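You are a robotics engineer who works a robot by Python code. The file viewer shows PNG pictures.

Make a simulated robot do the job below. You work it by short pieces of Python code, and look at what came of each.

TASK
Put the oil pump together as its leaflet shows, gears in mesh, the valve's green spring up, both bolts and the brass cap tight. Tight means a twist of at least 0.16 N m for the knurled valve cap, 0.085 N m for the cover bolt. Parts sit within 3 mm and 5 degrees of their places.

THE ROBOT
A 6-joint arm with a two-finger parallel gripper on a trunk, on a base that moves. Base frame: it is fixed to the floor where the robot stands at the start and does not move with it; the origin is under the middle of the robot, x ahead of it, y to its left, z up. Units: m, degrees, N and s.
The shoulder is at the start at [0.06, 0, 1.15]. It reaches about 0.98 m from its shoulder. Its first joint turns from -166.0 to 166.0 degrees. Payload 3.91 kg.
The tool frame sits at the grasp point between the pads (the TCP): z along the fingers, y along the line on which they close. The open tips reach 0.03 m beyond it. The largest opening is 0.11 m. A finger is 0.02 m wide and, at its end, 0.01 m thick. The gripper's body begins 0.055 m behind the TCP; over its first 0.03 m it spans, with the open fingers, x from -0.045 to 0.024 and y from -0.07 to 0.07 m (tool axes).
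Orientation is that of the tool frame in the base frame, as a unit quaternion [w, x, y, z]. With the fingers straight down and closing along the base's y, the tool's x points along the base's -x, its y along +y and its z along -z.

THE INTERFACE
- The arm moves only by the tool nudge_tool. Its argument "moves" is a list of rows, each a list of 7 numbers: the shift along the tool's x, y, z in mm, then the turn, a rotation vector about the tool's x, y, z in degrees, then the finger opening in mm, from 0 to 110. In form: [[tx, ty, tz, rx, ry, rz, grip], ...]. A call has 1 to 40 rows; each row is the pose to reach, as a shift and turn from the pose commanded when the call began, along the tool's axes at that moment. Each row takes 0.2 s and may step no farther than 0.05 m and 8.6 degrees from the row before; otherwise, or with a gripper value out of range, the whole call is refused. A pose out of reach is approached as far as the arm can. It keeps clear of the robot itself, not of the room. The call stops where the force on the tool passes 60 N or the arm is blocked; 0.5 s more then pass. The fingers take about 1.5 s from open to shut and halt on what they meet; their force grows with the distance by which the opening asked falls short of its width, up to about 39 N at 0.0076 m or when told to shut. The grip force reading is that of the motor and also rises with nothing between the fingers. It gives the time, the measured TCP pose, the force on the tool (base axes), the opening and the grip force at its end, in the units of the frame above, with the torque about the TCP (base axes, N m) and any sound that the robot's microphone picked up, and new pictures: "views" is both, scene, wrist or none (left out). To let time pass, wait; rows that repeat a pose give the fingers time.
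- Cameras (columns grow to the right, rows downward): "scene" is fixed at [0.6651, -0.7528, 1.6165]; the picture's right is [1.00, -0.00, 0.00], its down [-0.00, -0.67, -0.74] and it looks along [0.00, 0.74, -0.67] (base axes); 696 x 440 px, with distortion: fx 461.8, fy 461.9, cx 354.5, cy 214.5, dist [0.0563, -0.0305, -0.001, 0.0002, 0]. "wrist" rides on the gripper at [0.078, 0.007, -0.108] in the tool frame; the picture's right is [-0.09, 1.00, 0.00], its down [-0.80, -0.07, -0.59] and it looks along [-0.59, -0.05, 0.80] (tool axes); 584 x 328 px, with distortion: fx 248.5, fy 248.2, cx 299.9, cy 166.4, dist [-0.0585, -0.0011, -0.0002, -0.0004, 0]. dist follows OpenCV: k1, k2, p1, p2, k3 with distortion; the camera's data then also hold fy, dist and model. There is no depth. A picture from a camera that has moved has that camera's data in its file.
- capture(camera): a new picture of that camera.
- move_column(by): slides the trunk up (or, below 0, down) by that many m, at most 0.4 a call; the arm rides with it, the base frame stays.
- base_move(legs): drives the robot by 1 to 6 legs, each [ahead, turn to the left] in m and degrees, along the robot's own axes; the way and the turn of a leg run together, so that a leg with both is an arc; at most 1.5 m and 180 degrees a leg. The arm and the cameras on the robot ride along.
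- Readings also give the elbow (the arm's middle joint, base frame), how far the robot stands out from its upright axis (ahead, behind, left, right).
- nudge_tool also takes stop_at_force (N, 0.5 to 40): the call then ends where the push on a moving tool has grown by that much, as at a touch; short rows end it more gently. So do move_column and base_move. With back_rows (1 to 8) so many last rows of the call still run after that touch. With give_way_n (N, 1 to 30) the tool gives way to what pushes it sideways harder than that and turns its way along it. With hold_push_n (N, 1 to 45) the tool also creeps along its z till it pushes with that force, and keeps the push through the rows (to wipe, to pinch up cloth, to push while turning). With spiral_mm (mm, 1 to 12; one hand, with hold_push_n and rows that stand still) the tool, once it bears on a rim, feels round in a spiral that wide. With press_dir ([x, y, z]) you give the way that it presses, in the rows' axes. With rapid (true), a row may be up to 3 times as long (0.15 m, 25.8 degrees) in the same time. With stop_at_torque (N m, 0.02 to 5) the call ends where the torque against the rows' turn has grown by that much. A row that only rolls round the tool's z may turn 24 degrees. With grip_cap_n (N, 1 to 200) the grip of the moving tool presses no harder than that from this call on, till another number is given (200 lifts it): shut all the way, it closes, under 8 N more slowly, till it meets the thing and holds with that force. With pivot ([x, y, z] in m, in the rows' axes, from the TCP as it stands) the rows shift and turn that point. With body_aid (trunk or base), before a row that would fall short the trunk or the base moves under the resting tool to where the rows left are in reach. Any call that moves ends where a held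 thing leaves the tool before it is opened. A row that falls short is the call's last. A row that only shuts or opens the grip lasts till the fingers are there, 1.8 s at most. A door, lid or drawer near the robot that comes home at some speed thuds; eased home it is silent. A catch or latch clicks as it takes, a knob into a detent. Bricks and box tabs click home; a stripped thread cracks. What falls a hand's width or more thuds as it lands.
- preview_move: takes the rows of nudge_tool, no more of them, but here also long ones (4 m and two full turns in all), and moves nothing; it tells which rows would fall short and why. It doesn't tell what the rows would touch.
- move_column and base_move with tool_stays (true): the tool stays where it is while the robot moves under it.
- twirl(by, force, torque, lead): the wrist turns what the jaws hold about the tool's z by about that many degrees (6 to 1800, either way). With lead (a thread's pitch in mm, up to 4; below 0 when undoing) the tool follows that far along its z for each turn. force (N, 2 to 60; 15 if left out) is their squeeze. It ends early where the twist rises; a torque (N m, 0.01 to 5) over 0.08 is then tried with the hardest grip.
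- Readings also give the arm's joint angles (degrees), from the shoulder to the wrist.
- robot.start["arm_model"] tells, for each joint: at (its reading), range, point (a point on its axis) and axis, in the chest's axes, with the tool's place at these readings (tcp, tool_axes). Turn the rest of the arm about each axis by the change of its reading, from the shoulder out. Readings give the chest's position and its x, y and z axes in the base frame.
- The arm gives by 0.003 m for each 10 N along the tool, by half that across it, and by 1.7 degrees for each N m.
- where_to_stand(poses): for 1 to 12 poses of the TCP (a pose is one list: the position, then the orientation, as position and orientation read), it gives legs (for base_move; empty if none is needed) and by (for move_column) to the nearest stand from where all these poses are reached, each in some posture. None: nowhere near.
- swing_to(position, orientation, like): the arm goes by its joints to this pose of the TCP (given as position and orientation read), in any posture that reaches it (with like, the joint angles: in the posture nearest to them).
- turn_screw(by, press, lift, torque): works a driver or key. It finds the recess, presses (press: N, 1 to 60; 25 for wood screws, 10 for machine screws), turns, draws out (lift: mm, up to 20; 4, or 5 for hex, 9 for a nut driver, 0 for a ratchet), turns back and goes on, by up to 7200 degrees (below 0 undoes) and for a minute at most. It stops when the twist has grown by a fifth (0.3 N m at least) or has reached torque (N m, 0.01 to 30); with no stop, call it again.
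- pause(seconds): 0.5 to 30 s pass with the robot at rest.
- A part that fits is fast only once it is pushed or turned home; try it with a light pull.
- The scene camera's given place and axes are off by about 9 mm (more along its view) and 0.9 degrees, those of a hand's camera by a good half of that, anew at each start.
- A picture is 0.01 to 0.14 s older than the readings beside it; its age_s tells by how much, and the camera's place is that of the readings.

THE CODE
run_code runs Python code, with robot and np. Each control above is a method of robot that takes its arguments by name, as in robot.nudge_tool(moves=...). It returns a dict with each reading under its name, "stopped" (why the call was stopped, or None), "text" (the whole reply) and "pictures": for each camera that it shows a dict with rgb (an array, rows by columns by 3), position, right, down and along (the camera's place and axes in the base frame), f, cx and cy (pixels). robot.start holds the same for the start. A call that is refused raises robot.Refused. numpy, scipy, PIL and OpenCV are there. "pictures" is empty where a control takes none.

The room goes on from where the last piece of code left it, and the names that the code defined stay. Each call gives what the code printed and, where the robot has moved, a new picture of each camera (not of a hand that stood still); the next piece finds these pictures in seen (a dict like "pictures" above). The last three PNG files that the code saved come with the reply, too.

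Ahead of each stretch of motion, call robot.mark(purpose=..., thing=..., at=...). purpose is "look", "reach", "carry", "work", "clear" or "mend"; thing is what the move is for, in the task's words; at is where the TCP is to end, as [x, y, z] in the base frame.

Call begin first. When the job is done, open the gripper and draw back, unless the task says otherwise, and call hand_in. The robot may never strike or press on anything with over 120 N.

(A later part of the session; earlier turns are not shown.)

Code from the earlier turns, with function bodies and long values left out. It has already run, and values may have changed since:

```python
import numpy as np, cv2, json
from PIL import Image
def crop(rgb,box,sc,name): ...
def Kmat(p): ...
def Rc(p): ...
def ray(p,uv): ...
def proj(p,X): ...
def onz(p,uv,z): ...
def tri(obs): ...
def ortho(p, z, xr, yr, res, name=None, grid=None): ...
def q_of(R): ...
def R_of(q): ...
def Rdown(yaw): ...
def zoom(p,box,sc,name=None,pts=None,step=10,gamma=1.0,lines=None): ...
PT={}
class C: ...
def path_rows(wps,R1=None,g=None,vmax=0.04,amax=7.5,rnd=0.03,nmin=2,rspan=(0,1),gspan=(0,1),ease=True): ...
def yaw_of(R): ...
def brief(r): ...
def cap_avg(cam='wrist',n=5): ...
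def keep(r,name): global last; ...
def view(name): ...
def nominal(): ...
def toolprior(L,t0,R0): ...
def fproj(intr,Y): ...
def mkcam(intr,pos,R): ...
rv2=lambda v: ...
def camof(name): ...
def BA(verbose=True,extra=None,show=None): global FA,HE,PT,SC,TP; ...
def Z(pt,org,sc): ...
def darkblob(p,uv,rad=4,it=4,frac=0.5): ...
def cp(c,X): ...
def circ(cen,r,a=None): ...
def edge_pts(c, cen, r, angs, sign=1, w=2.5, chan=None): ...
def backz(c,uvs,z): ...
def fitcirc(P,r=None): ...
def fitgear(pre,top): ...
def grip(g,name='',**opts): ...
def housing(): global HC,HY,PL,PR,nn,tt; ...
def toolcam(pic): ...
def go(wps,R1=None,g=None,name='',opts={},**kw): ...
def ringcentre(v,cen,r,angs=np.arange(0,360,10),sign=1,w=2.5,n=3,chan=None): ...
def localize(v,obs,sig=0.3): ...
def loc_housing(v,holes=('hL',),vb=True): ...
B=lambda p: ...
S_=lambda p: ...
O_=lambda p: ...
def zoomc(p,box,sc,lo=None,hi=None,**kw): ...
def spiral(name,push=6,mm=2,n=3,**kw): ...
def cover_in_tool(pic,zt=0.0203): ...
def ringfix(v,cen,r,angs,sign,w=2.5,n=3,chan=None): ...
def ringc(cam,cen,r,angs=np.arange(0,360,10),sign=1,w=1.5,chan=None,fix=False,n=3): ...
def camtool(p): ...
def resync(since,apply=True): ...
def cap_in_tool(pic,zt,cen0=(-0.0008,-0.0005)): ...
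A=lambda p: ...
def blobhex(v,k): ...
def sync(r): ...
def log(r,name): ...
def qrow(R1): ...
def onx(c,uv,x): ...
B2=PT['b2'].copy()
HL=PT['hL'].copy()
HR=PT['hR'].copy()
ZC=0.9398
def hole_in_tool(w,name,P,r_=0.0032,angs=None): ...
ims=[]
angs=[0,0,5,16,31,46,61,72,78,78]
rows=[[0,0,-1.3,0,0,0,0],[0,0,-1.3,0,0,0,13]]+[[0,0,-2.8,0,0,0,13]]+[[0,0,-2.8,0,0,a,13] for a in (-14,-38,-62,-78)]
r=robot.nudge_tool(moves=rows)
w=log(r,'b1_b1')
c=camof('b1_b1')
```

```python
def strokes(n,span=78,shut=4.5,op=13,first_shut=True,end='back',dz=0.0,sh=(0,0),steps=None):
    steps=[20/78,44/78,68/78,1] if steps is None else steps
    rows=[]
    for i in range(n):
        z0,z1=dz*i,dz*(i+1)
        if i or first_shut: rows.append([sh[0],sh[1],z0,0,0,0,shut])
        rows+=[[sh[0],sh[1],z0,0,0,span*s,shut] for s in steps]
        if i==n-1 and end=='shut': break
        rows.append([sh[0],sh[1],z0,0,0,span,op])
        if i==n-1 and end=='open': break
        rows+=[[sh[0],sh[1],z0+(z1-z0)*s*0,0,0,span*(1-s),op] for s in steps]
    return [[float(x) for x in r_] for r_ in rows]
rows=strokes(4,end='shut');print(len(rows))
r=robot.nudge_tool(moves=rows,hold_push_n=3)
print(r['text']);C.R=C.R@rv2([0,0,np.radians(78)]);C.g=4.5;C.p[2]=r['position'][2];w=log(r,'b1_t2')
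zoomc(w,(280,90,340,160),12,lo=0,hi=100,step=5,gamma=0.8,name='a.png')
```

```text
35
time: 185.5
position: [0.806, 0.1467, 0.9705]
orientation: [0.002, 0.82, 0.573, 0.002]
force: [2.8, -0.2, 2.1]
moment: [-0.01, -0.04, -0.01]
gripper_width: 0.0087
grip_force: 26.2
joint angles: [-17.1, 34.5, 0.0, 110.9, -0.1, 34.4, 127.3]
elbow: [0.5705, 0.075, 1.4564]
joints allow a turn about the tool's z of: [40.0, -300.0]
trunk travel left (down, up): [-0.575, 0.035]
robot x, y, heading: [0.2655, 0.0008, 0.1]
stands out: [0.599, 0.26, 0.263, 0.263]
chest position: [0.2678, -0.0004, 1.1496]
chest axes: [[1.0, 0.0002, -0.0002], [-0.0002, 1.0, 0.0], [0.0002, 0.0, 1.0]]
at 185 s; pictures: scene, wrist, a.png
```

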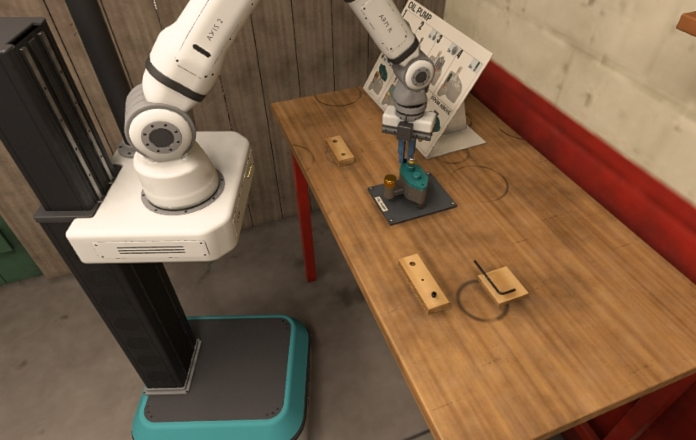

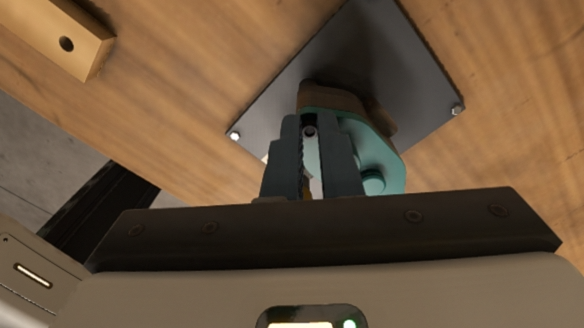

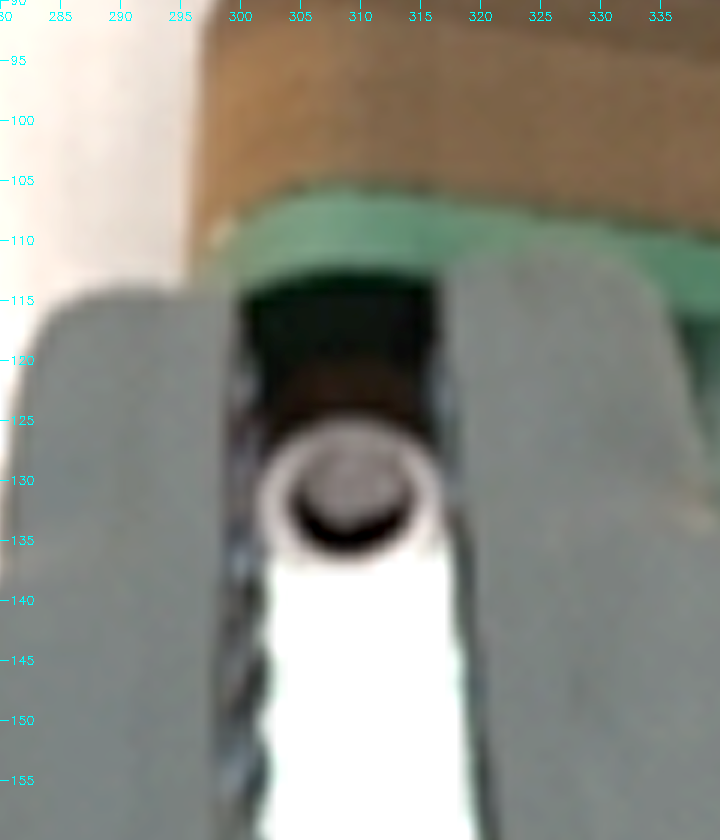

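```python
r=robot.nudge_tool(moves=[[0,0,-1.2,0,0,0,4.5]]+[[0,0,-2.3,0,0,0,4.5]]*3)
brief(r);print(r.get('mean force'))
```

```text
t 186.3 stopped None pos [0.8061, 0.1467, 0.9705] cmd [0.8061 0.1465 0.9705] yaw -110.1 z-axis [ 0.0028 -0.0005 -1.    ] F [0.1, 2.1, 0.9] M [0.09, -0.01, 0.0] w 0.0087 gf 25.3 q [-17.0, 34.6, 0.0, 110.8, 0.1, 34.5, 127.0] 
[0.12, 2.85, 0.61]
at 186 s; pictures: scene, wrist
```

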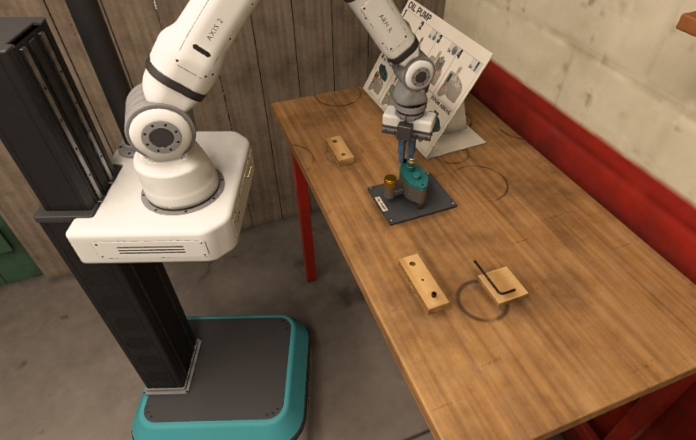

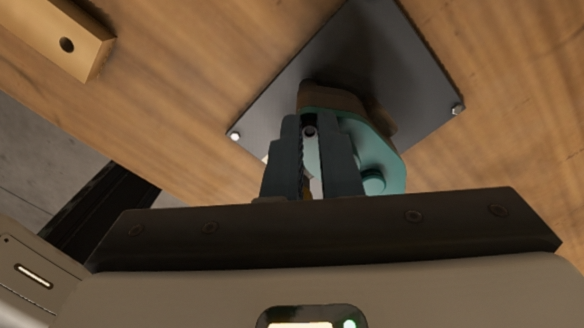

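```python
r=robot.nudge_tool(moves=[[0,0,-1.0,0,0,0,4.5]]+[[0,0,-2.0,0,0,0,4.5]]*3)
brief(r);print(r.get('mean force'));w=cap_avg()
zoomc(w,(280,90,340,160),12,lo=0,hi=100,step=5,gamma=0.8,name='a.png')
```

```text
t 187.2 stopped None pos [0.8061, 0.1467, 0.9706] cmd [0.8061 0.1465 0.9705] yaw -110.1 z-axis [ 0.0023 -0.0033 -1.    ] F [2.3, -0.1, -6.0] M [0.01, -0.08, -0.02] w 0.0086 gf 25.5 q [-17.1, 34.5, 0.0, 110.9, 0.0, 34.5, 127.2] 
[3.42, 0.49, -6.45]
at 187 s; pictures: scene, wrist, a.png
```

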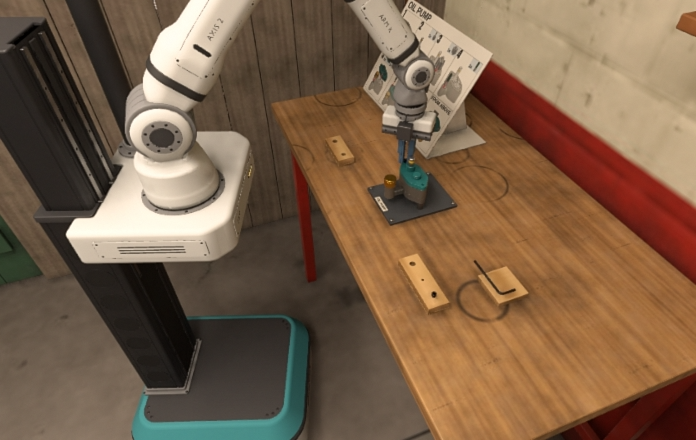

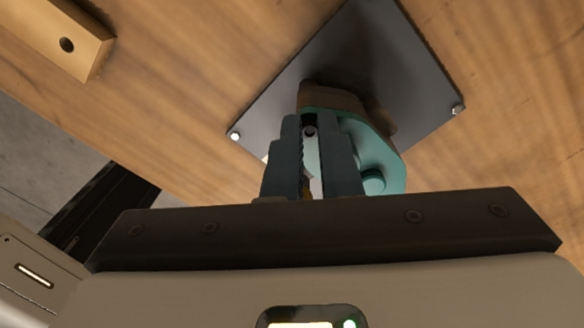

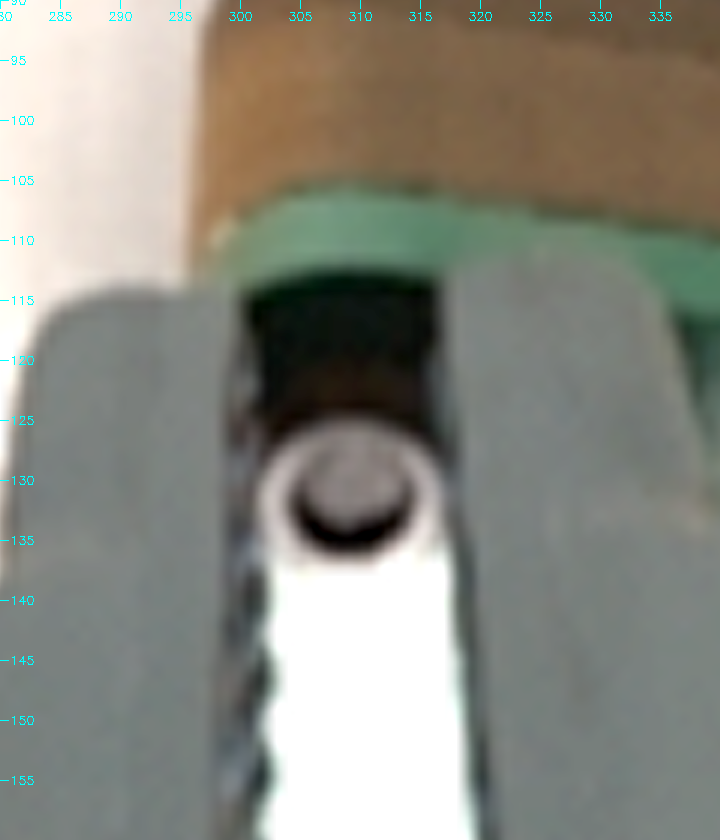

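```python
robot.mark(purpose='clear',thing='cover bolt',at=[float(HL[0]),float(HL[1]),1.01])
r=robot.nudge_tool(moves=[[0,0,1.5,0,0,0,4.5],[0,0,1.5,0,0,0,13]]);C.g=13;C.p[2]=r['position'][2];brief(r);w=log(r,'b1_rel')
robot.mark(purpose='reach',thing='cover bolt',at=[float(B2[0]),float(B2[1]),0.914])
p0=C.p.copy()
r,w=go([np.r_[p0[:2],1.03],np.r_[0.816,0.02,1.03],np.r_[B2[:2],0.975],np.r_[B2[:2],0.933]],Rdown(-32),g=20,name='b2_lo',rnd=[0.02,0.05,0.035],rspan=(0.15,0.85),gspan=(0.2,0.75))
c=camof('b2_lo')
zoom(w,(230,50,400,190),8,'a.png',gamma=0.7,pts=cp(c,[PT[k] for k in ['b2','k1','k2','k3','k4']]))
```

```text
t 187.9 stopped None pos [0.8065, 0.1463, 0.9707] cmd [0.8061 0.1465 0.9707] yaw -110.1 z-axis [ 0.0023 -0.0033 -1.    ] F [-0.3, 0.0, 0.3] M [0.01, -0.04, -0.01] w 0.0126 gf 0.1 q [-17.1, 34.4, 0.0, 111.0, -0.1, 34.5, 127.3] 
t 191.9 stopped None pos [0.829, -0.2055, 0.9331] cmd [ 0.8307 -0.2061  0.933 ] yaw -32.0 z-axis [ 0.0014 -0.0025 -1.    ] F [-0.3, -0.8, -0.5] M [0.01, 0.01, -0.02] w 0.0205 gf 0.2 q [22.3, 42.5, 0.0, 102.3, -0.3, 35.0, 10.1]
at 192 s; pictures: scene, wrist, a.png
```

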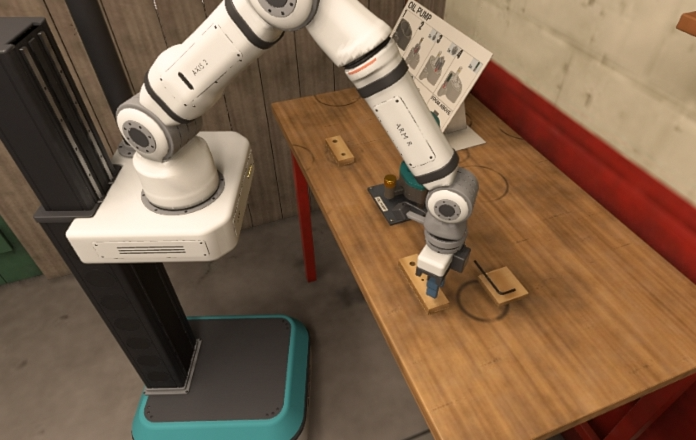

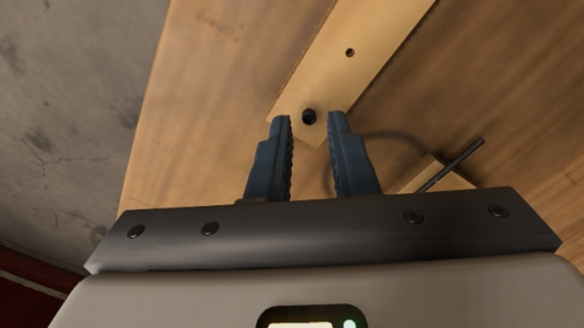

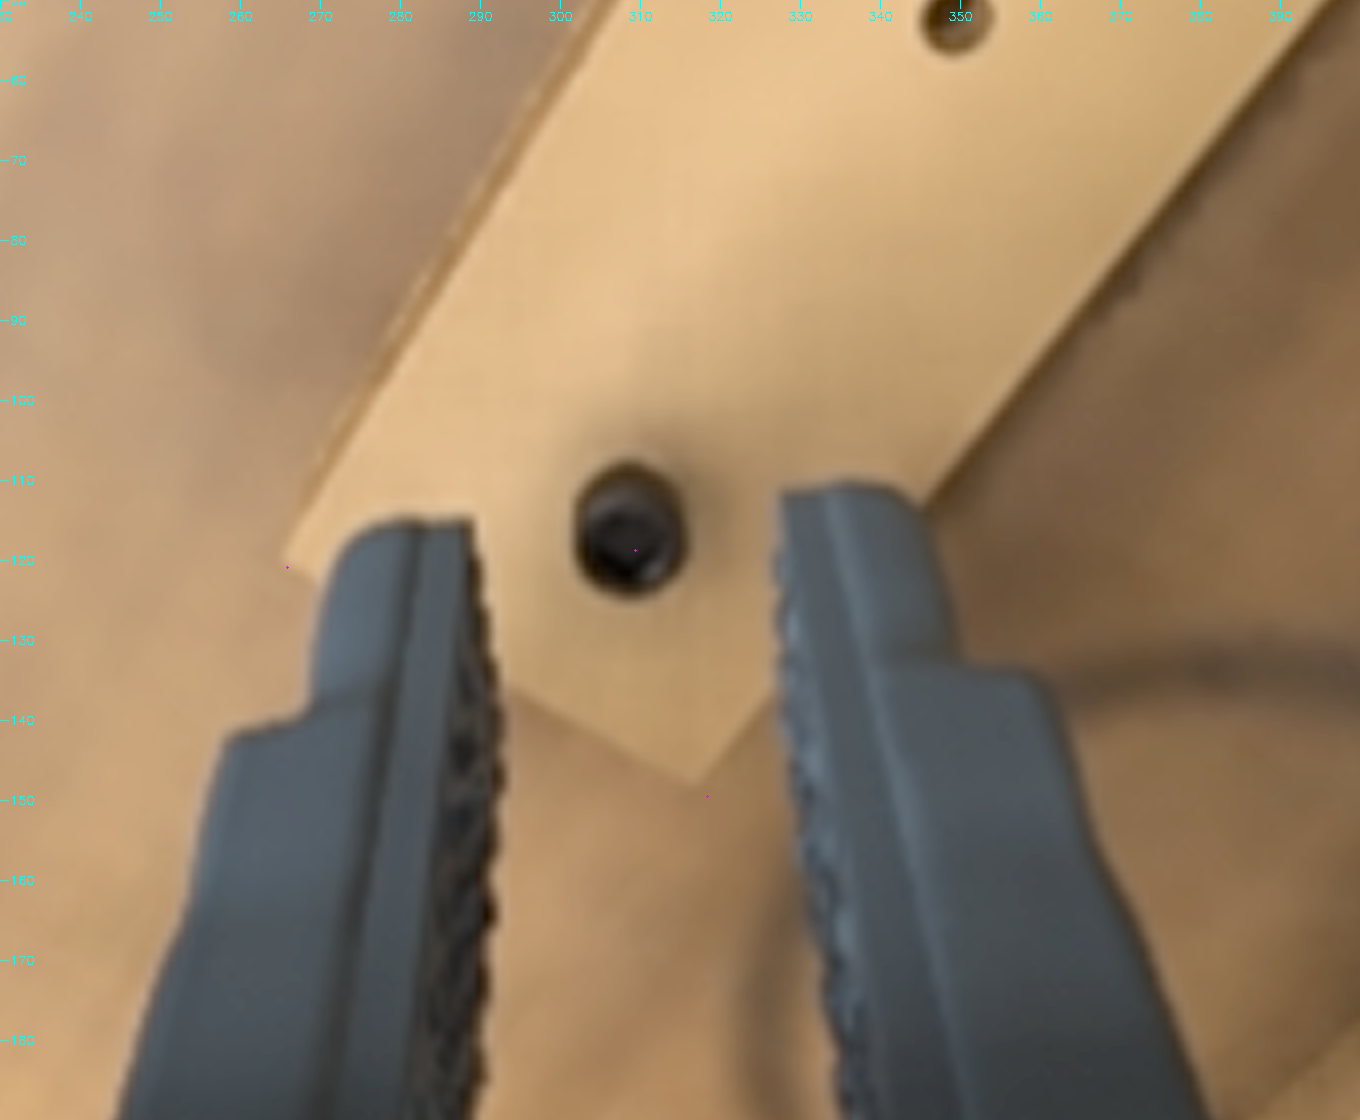

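```python
c=camof('b2_lo');zt=c['tp'][2]-0.8915
bt=ringc(toolcam(w),onz(toolcam(w),(308.7,118.2),zt),0.0046,180+np.arange(-80,81,10),sign=1,w=2,fix=True)[0];print(bt,'tp-cmd',c['tp']-C.p)
d=c['tR']@bt;d[2]=-(zt-0.0226)
p=C.p+d+0.3*(c['tp']-C.p)
r,w=go([np.r_[p[:2],0.928],p],g=15,name='b2_at',vmax=0.008,opts=dict(stop_at_force=4))
c=camof('b2_at');zt=c['tp'][2]-0.8915
bt=ringc(toolcam(w),[0,0,zt],0.0046,180+np.arange(-80,81,10),sign=1,w=3.5,fix=True)[0];print(bt)
dz=float(np.clip((zt-0.0226)*1e3,-2,3));dy=float(bt[1]*1e3*0.7)
if abs(dz)>0.8 or abs(dy)>0.5: rows=[[0,dy,dz*0.7,0,0,0,15]]*2+[[0,dy,dz*0.7,0,0,0,0]];C.p=C.p+C.R@[0,dy/1e3,dz*0.7/1e3]
else: rows=[[0,0,0,0,0,0,0]]
r=robot.nudge_tool(moves=rows);C.g=0;brief(r);w2=log(r,'b2_grip')
Image.fromarray(np.hstack([zoom(q,(270,90,350,160),10,gamma=0.7) for q in (w,w2)])).save('a.png')
```

```text
[-0.0002  0.      0.0413] tp-cmd [-0.0006  0.     -0.0002]
t 193.3 stopped None pos [0.8296, -0.207, 0.9139] cmd [ 0.8307 -0.2063  0.9143] yaw -32.0 z-axis [ 0.0014 -0.0025 -1.    ] F [-0.4, -0.3, -0.1] M [-0.02, 0.01, -0.01] w 0.0155 gf 0.0 q [22.3, 44.6, 0.0, 102.2, -0.3, 33.2, 10.1] 
[-0.0002  0.0005  0.0227]
t 193.9 stopped None pos [0.8297, -0.207, 0.9138] cmd [ 0.8307 -0.2063  0.9143] yaw -32.0 z-axis [ 0.0014 -0.0025 -1.    ] F [0.6, 0.8, -0.6] M [-0.02, 0.04, -0.06] w 0.0085 gf 39.2 q [22.3, 44.6, 0.0, 102.2, -0.3, 33.2, 10.1]
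at 194 s; pictures: scene, wrist, a.png
```

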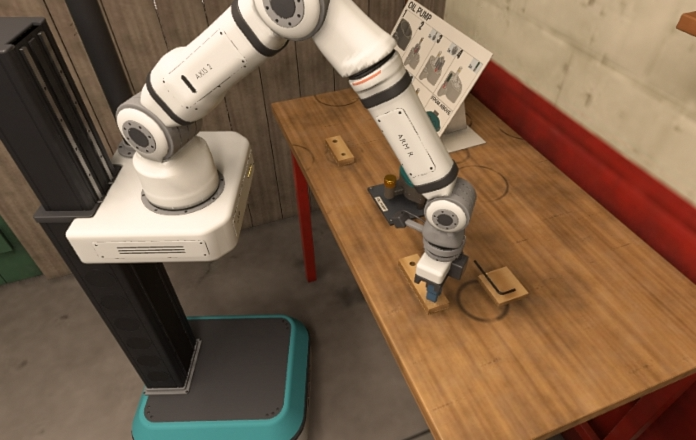

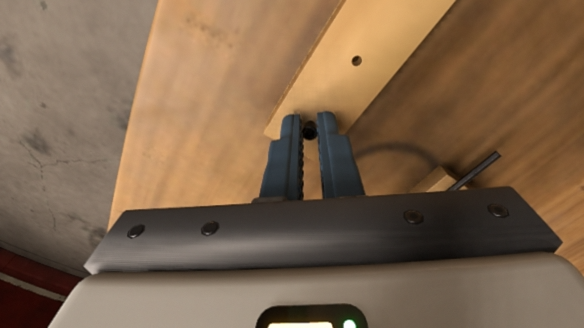

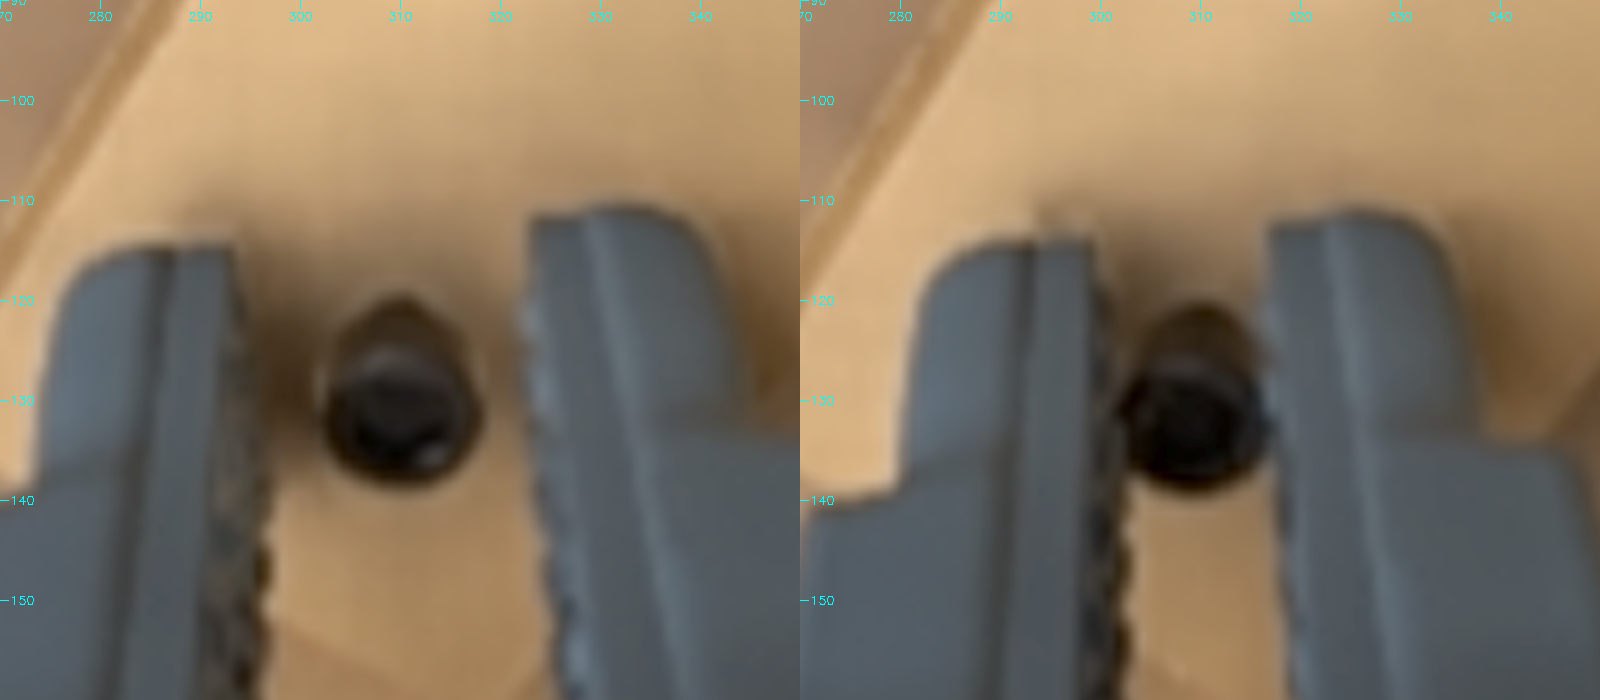

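```python
robot.mark(purpose='carry',thing='cover bolt',at=[float(HR[0]),float(HR[1]),0.972])
p0=C.p.copy()
r,w=go([np.r_[p0[:2],1.01],np.r_[HR[:2],1.015],np.r_[HR[:2],0.995]],Rdown(-31),name='b2_over',rnd=[0.07,0.019])
v='b2_over';w=cap_avg(n=12);view(v)['pic']['rgb']=w['rgb'];c=camof(v);tc=toolcam(w)
zoom(w,(270,70,350,160),10,'a.png',gamma=0.6,pts=cp(c,circ(np.r_[HR[:2],ZC],0.0033,np.arange(0,360,20))))
print(hole_in_tool(w,v,HR,angs=np.arange(0,360,10)),'tp-cmd',c['tp']-C.p)
zoomc(w,(290,95,330,145),16,lo=5,hi=110,name='b.png',step=5,gamma=0.8)
zoom(w,(330,0,440,80),9,'c.png',gamma=0.7)
```

```text
t 196.7 stopped None pos [0.8364, 0.0612, 0.995] cmd [0.8374 0.0629 0.995 ] yaw -31.2 z-axis [-0.0005 -0.0019 -1.    ] F [0.5, -1.1, 0.8] M [0.0, 0.0, 0.03] w 0.0085 gf 38.9 q [-7.1, 33.0, 0.0, 108.1, -0.2, 38.8, 38.5] 
(array([-0.0012,  0.0004,  0.0554]), 0.0032, np.float64(0.00010323240514335321), 33) tp-cmd [-0.0006 -0.0005  0.0002]
at 197 s; pictures: scene, wrist, a.png, b.png, c.png
```

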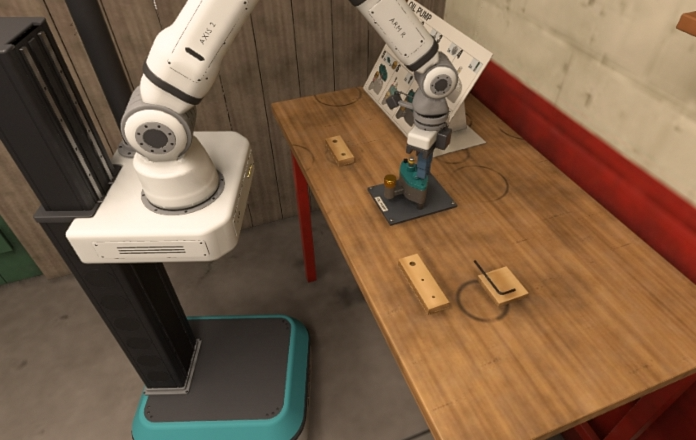

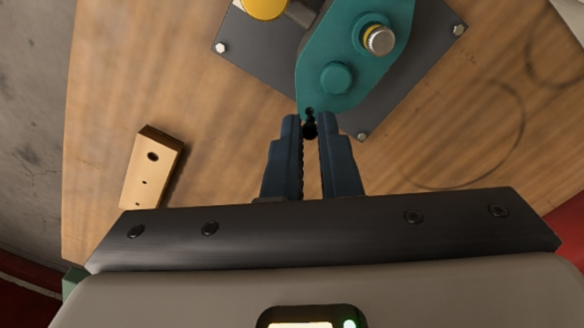

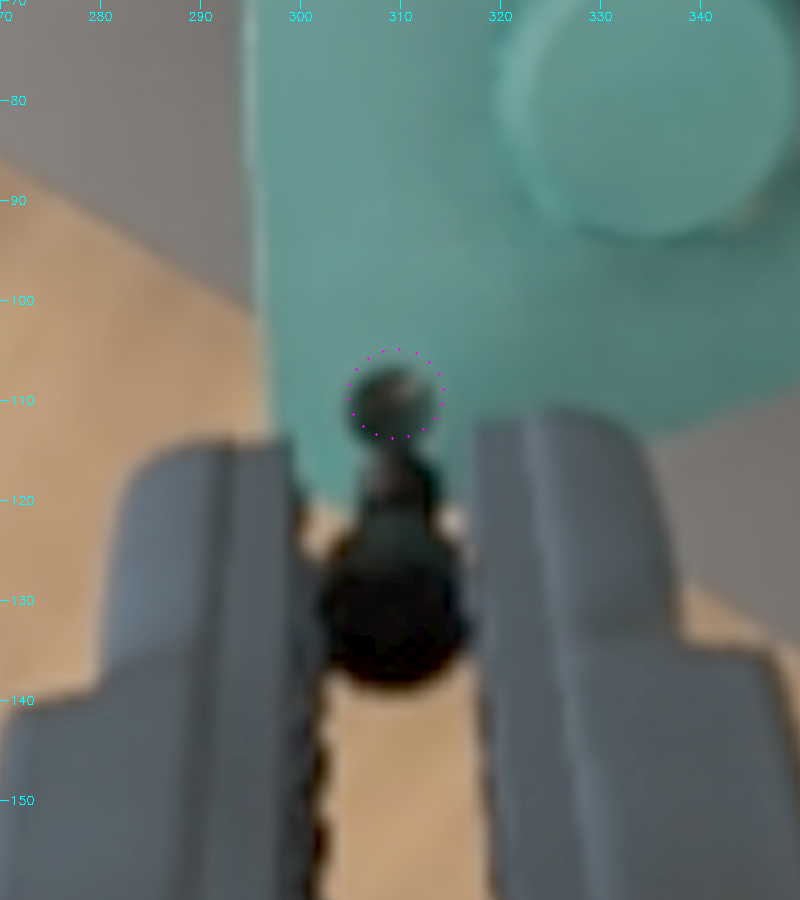

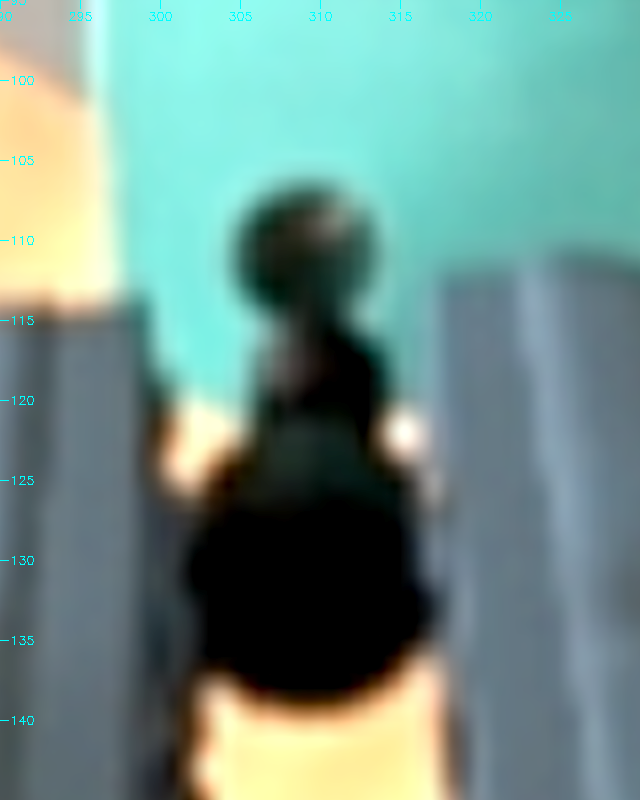

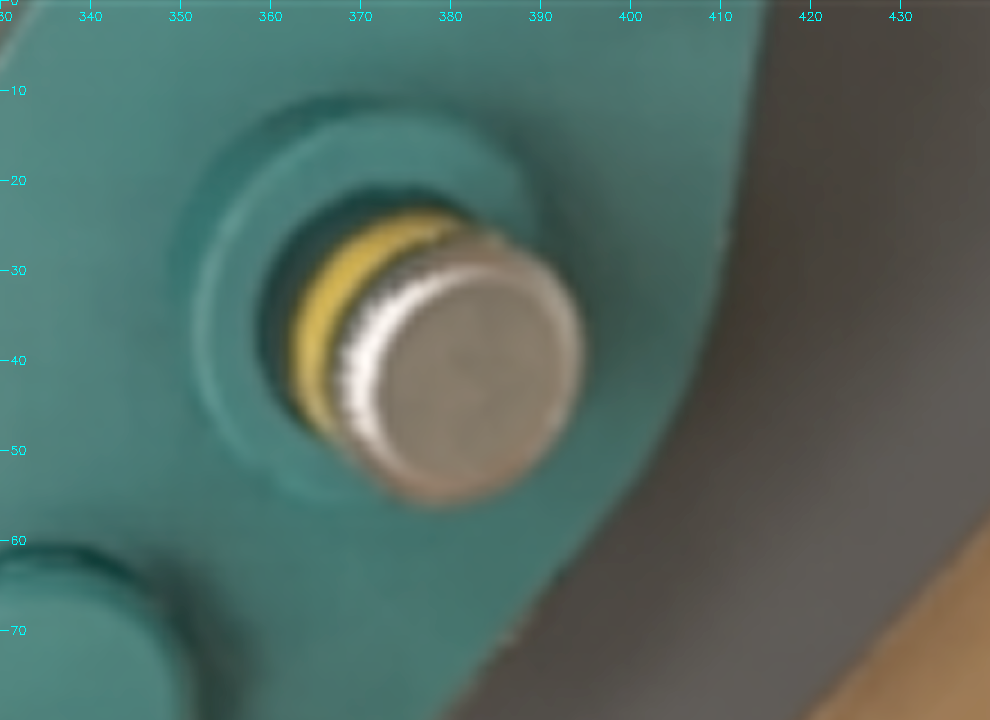

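```python
r,w=go([C.p+C.R@[-0.0009,-0.0002,0.0095]],name='b2_over2',vmax=0.004)
print(hole_in_tool(w,'b2_over2',HR+[0.0005,-0.0005,0],angs=np.arange(-80,81,10)))
tc=toolcam(w)
zoomc(w,(290,95,330,145),16,lo=5,hi=130,name='b.png',step=5,gamma=0.8)
```

```text
t 197.8 stopped None pos [0.8371, 0.0626, 0.9854] cmd [0.8381 0.0623 0.9855] yaw -31.2 z-axis [-0.0005 -0.0019 -1.    ] F [0.8, -0.2, 0.9] M [0.0, 0.0, -0.04] w 0.0085 gf 38.7 q [-7.0, 34.1, 0.0, 108.1, -0.2, 37.7, 38.3] 
(array([0.0003, 0.0011, 0.0458]), 0.0032, np.float64(0.00010138492332424828), 17)
at 198 s; pictures: scene, wrist, b.png
```

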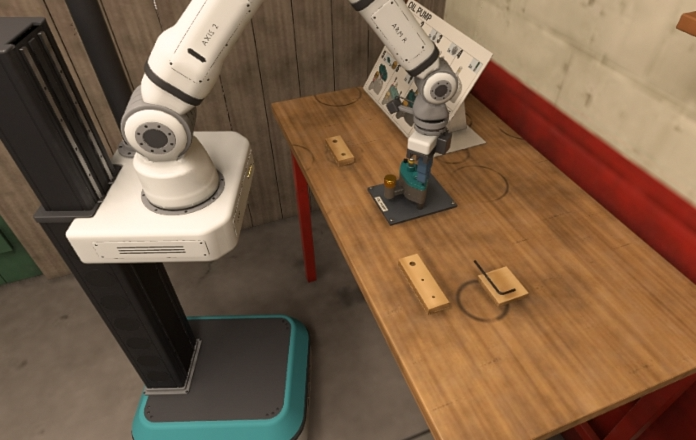

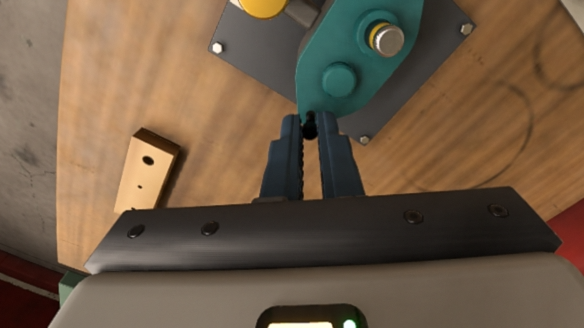

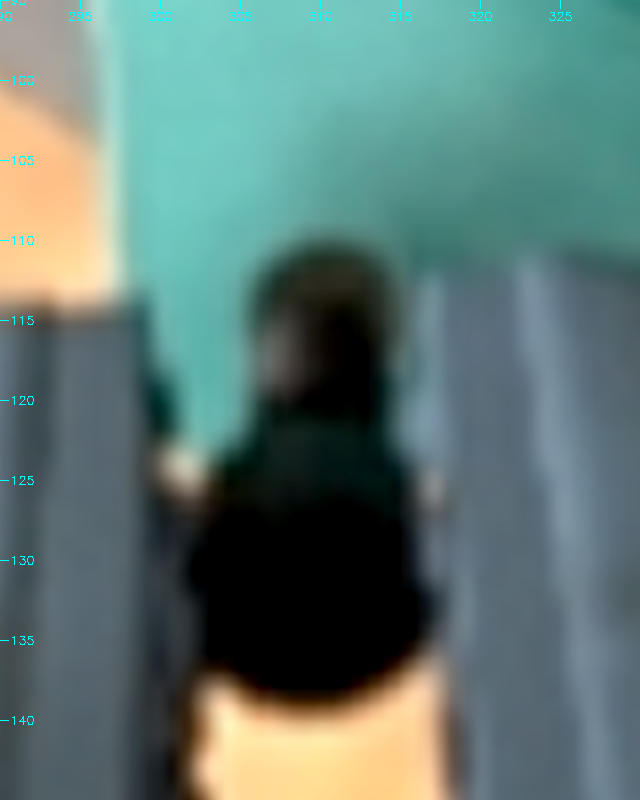

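```python
p=C.p+C.R@[0.0001,0.0003,0]
r,w=go([p-[0,0,0.002],p-[0,0,0.0158]],name='b2_in',vmax=0.002,ease=False,opts=dict(stop_at_force=3))
zoomc(w,(285,95,335,145),16,lo=5,hi=130,name='b.png',step=5,gamma=0.8)
```

```text
t 200.1 stopped stopped in row 8: the force on the tool changed by as much as was asked; the commanded pose now lies on the row's line, as far along as the tool got pos [0.837, 0.0631, 0.9706] cmd [0.8381 0.0626 0.9706] yaw -31.2 z-axis [-0.0005 -0.0019 -1.    ] F [0.4, 0.0, -3.0] M [-0.02, 0.01, 0.02] w 0.0085 gf 39.1 q [-7.1, 35.7, 0.0, 108.2, -0.2, 36.1, 38.4]
at 200 s; pictures: scene, wrist, b.png
```

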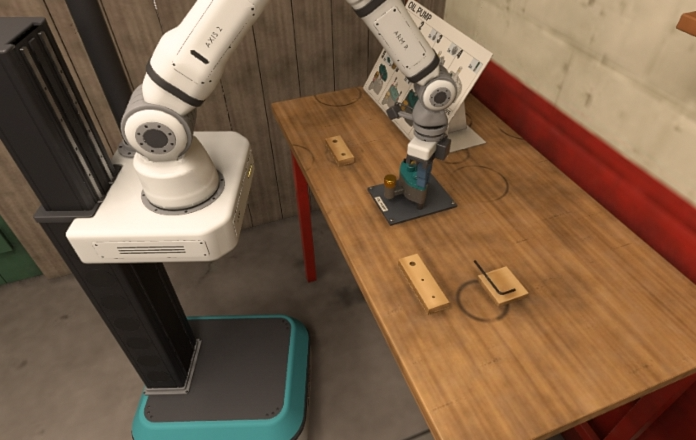

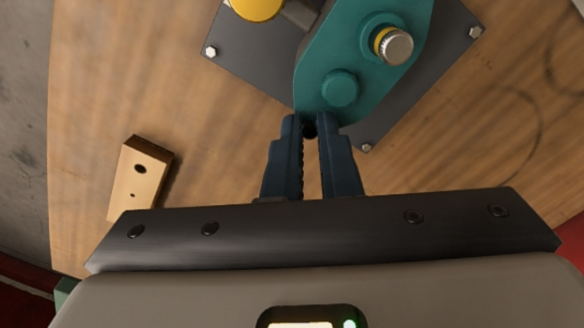

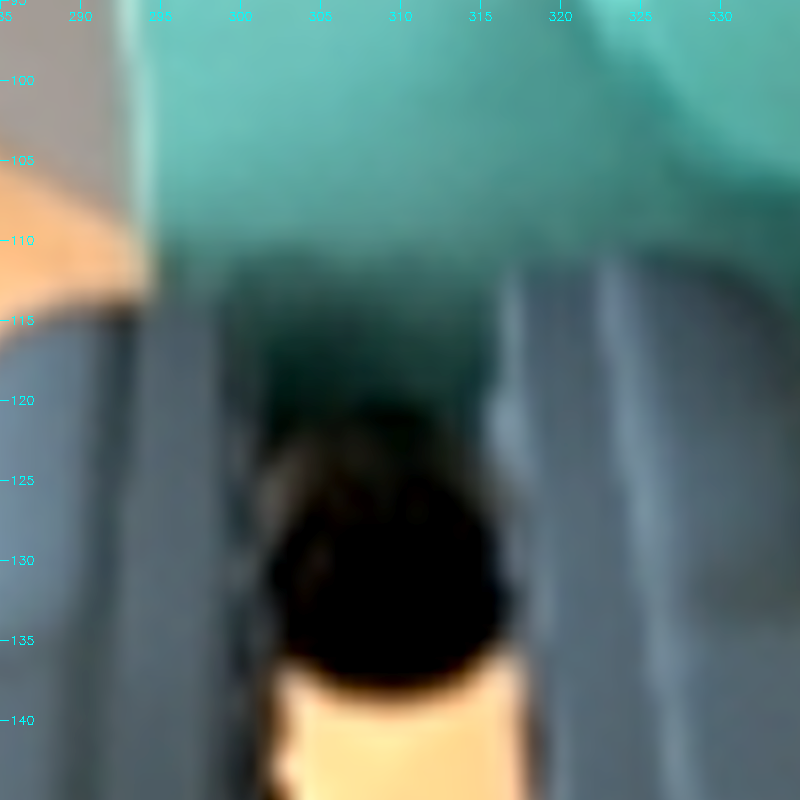

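```python
robot.mark(purpose='work',thing='cover bolt',at=[float(HR[0]),float(HR[1]),0.9695])
rows=[[0,0,0,0,0,0,4.5]]+strokes(4,span=80,end='shut',first_shut=False);print(len(rows))
r=robot.nudge_tool(moves=rows,hold_push_n=3)
print(r['text']);C.R=C.R@rv2([0,0,np.radians(80)]);C.g=4.5;C.p[2]=r['position'][2];w=log(r,'b2_t1')
zoomc(w,(280,90,340,160),12,lo=0,hi=140,step=5,gamma=0.8,name='a.png')
```

```text
35
Traceback (most recent call last):
  File "code82", line 4, in <module>
    r=robot.nudge_tool(moves=rows,hold_push_n=3)
Refused: row 3 steps farther than a row can; nothing moved
at 200 s; pictures: scene, wrist
```

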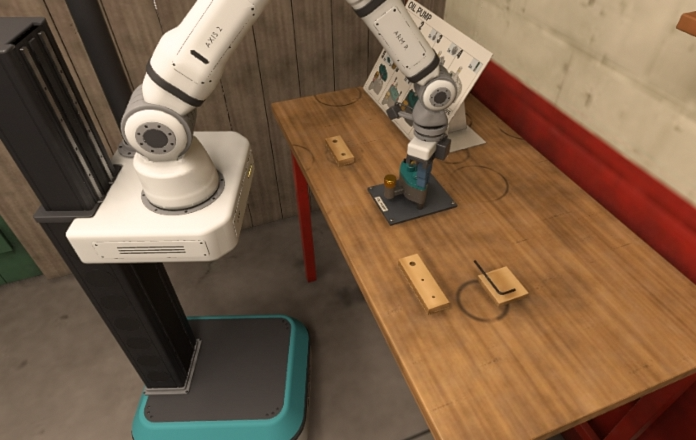

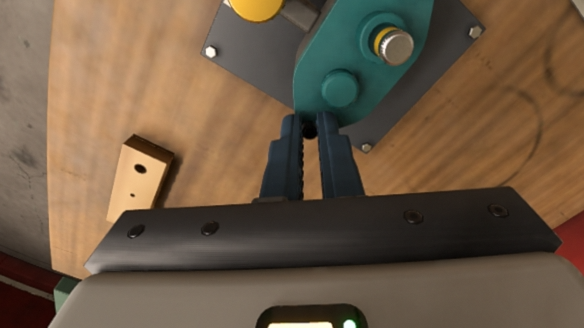

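```python
ST=[22/80,45.5/80,69/80,1]
rows=[[0,0,0,0,0,0,4.5]]+strokes(4,span=80,end='shut',first_shut=False,steps=ST);print(len(rows))
r=robot.nudge_tool(moves=rows,hold_push_n=3)
print(r['text']);C.R=C.R@rv2([0,0,np.radians(80)]);C.g=4.5;C.p[2]=r['position'][2];w=log(r,'b2_t1')
zoomc(w,(280,90,340,160),12,lo=0,hi=140,step=5,gamma=0.8,name='a.png')
```

```text
35
time: 211.1
position: [0.8377, 0.0624, 0.9728]
orientation: [0.001, 0.823, 0.568, 0.002]
force: [2.8, 3.2, 2.6]
moment: [0.06, 0.0, 0.01]
gripper_width: 0.0085
grip_force: 27.7
joint angles: [-7.0, 35.4, 0.0, 108.3, 0.0, 35.9, 117.8]
elbow: [0.5895, 0.0313, 1.455]
joints allow a turn about the tool's z of: [50.0, -290.0]
trunk travel left (down, up): [-0.575, 0.035]
robot x, y, heading: [0.2655, 0.0008, 0.1]
stands out: [0.63, 0.26, 0.263, 0.263]
chest position: [0.2685, 0.0, 1.1497]
chest axes: [[1.0, 0.0003, -0.0001], [-0.0003, 1.0, -0.0003], [0.0001, 0.0003, 1.0]]
at 211 s; pictures: scene, wrist, a.png
```

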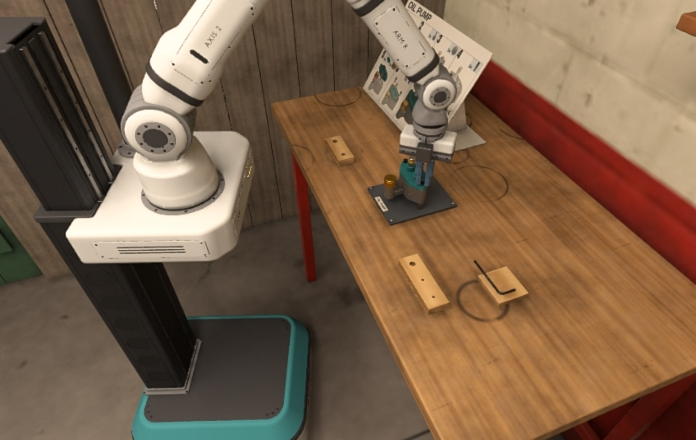

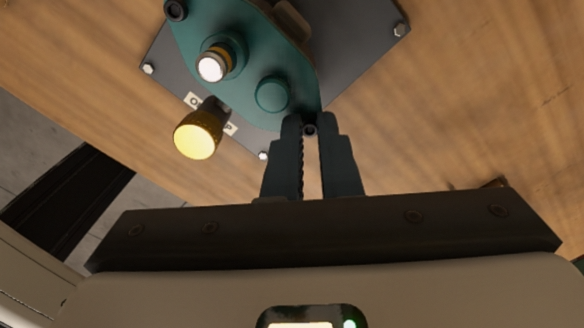

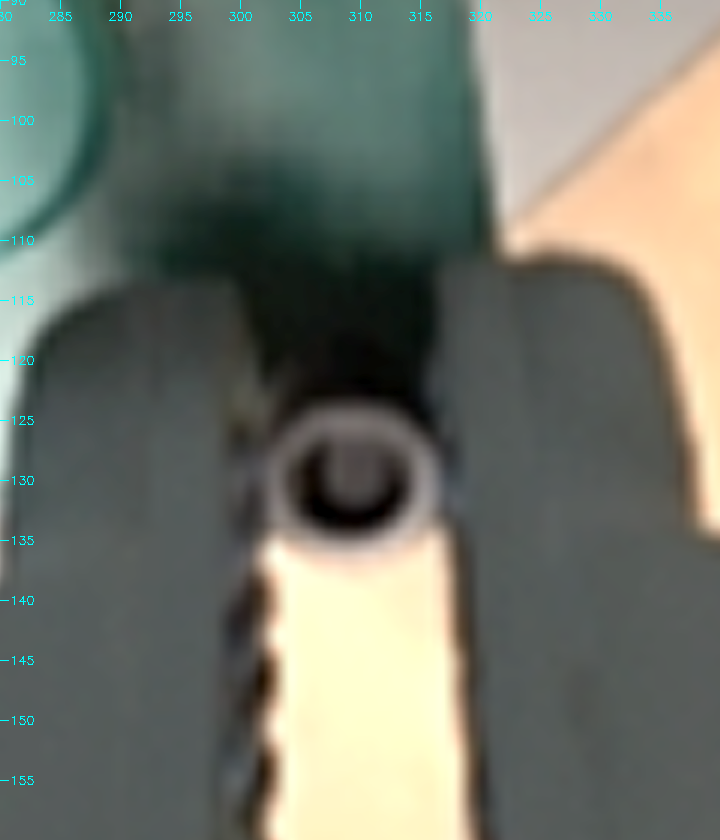

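```python
def cycle_rows(n,span=80,shut=4.5,op=13,sh=(0,0,0),steps=ST):
    # starts shut at the end of a stroke: open, wind back, shut, turn
    rows=[];cur=[0,0,0]
    for i in range(n):
        rows.append(cur+[0,0,0,op])
        if i==0 and any(sh): cur=list(sh);rows.append(cur+[0,0,0,op])
        rows+=[cur+[0,0,-span*s,op] for s in steps]
        rows.append(cur+[0,0,-span,shut])
        rows+=[cur+[0,0,-span*(1-s),shut] for s in steps]
    return [[float(x) for x in r_] for r_ in rows]
def cyc(n,name,tq=0.06,**kw):
    r=robot.nudge_tool(moves=cycle_rows(n,**kw),stop_at_torque=tq)
    C.p=np.array(r['position']);C.R=Rdown(yaw_of(R_of(r['orientation'])));brief(r)
    if r['stopped'] or 'sound' in r['text']: print(r['text'])
    return r,log(r,name)
r,w=cyc(4,'b2_t2')
zoomc(w,(280,90,340,160),12,lo=0,hi=140,step=5,gamma=0.8,name='a.png')
```

```text
t 223.6 stopped None pos [0.8377, 0.0632, 0.9703] cmd [0.8377 0.0632 0.9703] yaw -111.3 z-axis [ 0.0044  0.0006 -1.    ] F [2.9, 2.6, 0.0] M [0.05, -0.08, -0.01] w 0.0085 gf 27.3 q [-7.0, 35.6, 0.0, 108.3, 0.1, 35.8, 118.2]
at 224 s; pictures: scene, wrist, a.png
```

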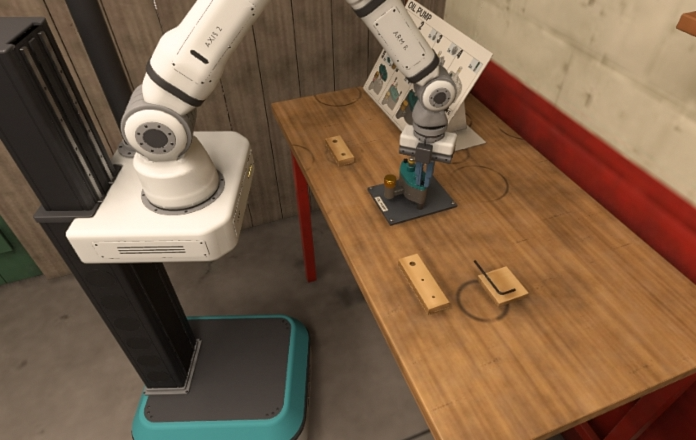

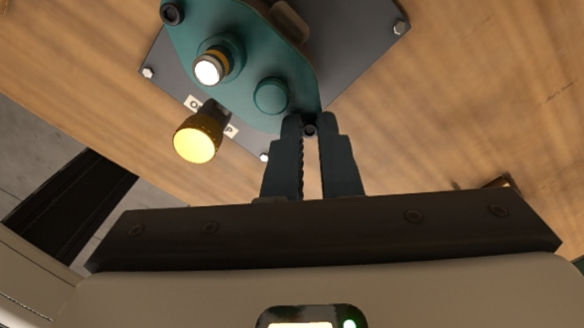

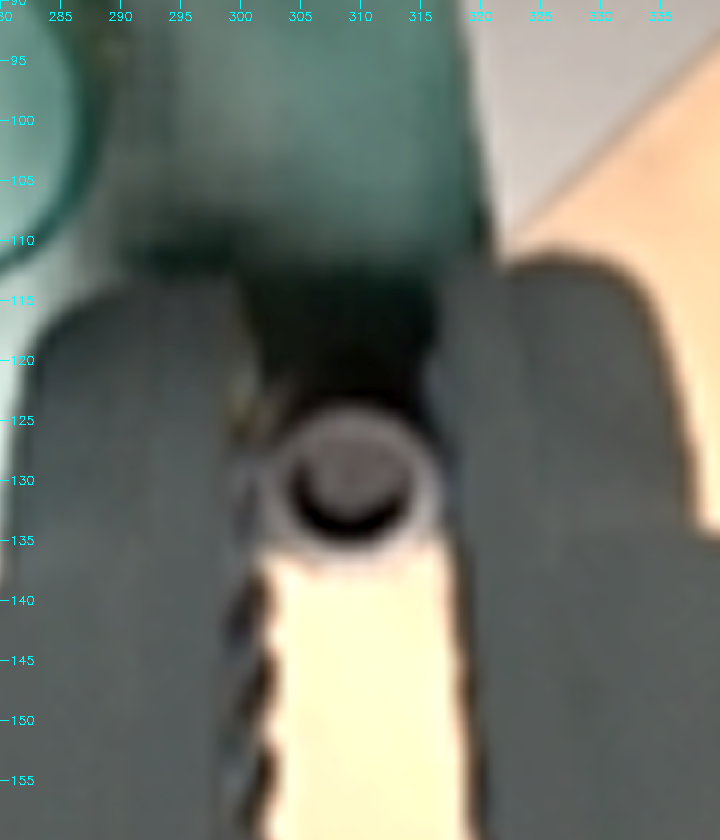

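```python
sh=tuple(1000*C.R.T@np.array([0.0004,0.00035,-0.0003]))
r,w=cyc(3,'b2_t3',sh=sh)
ims=[zoomc(w,(280,90,340,160),10,lo=0,hi=140,step=5,gamma=0.8)]
if not r['stopped']:
    r,w=cyc(4,'b2_t4');ims.append(zoomc(w,(280,90,340,160),10,lo=0,hi=140,step=5,gamma=0.8))
Image.fromarray(np.hstack(ims)).save('a.png')
```

```text
t 232.6 stopped None pos [0.8376, 0.0632, 0.9704] cmd [0.8376 0.0632 0.9704] yaw -111.3 z-axis [ 0.0061  0.0017 -1.    ] F [0.0, -0.5, 1.4] M [0.0, 0.05, 0.04] w 0.0086 gf 18.0 q [-7.0, 35.6, 0.0, 108.4, 0.1, 35.6, 118.2] 
t 244.9 stopped None pos [0.8376, 0.063, 0.9708] cmd [0.8376 0.063  0.9708] yaw -111.0 z-axis [-0.0022 -0.0039 -1.    ] F [-1.3, -0.6, -3.0] M [0.01, -0.02, -0.01] w 0.0083 gf 25.9 q [-7.0, 35.8, 0.0, 108.1, -0.2, 36.2, 118.2]
at 245 s; pictures: scene, wrist, a.png
```

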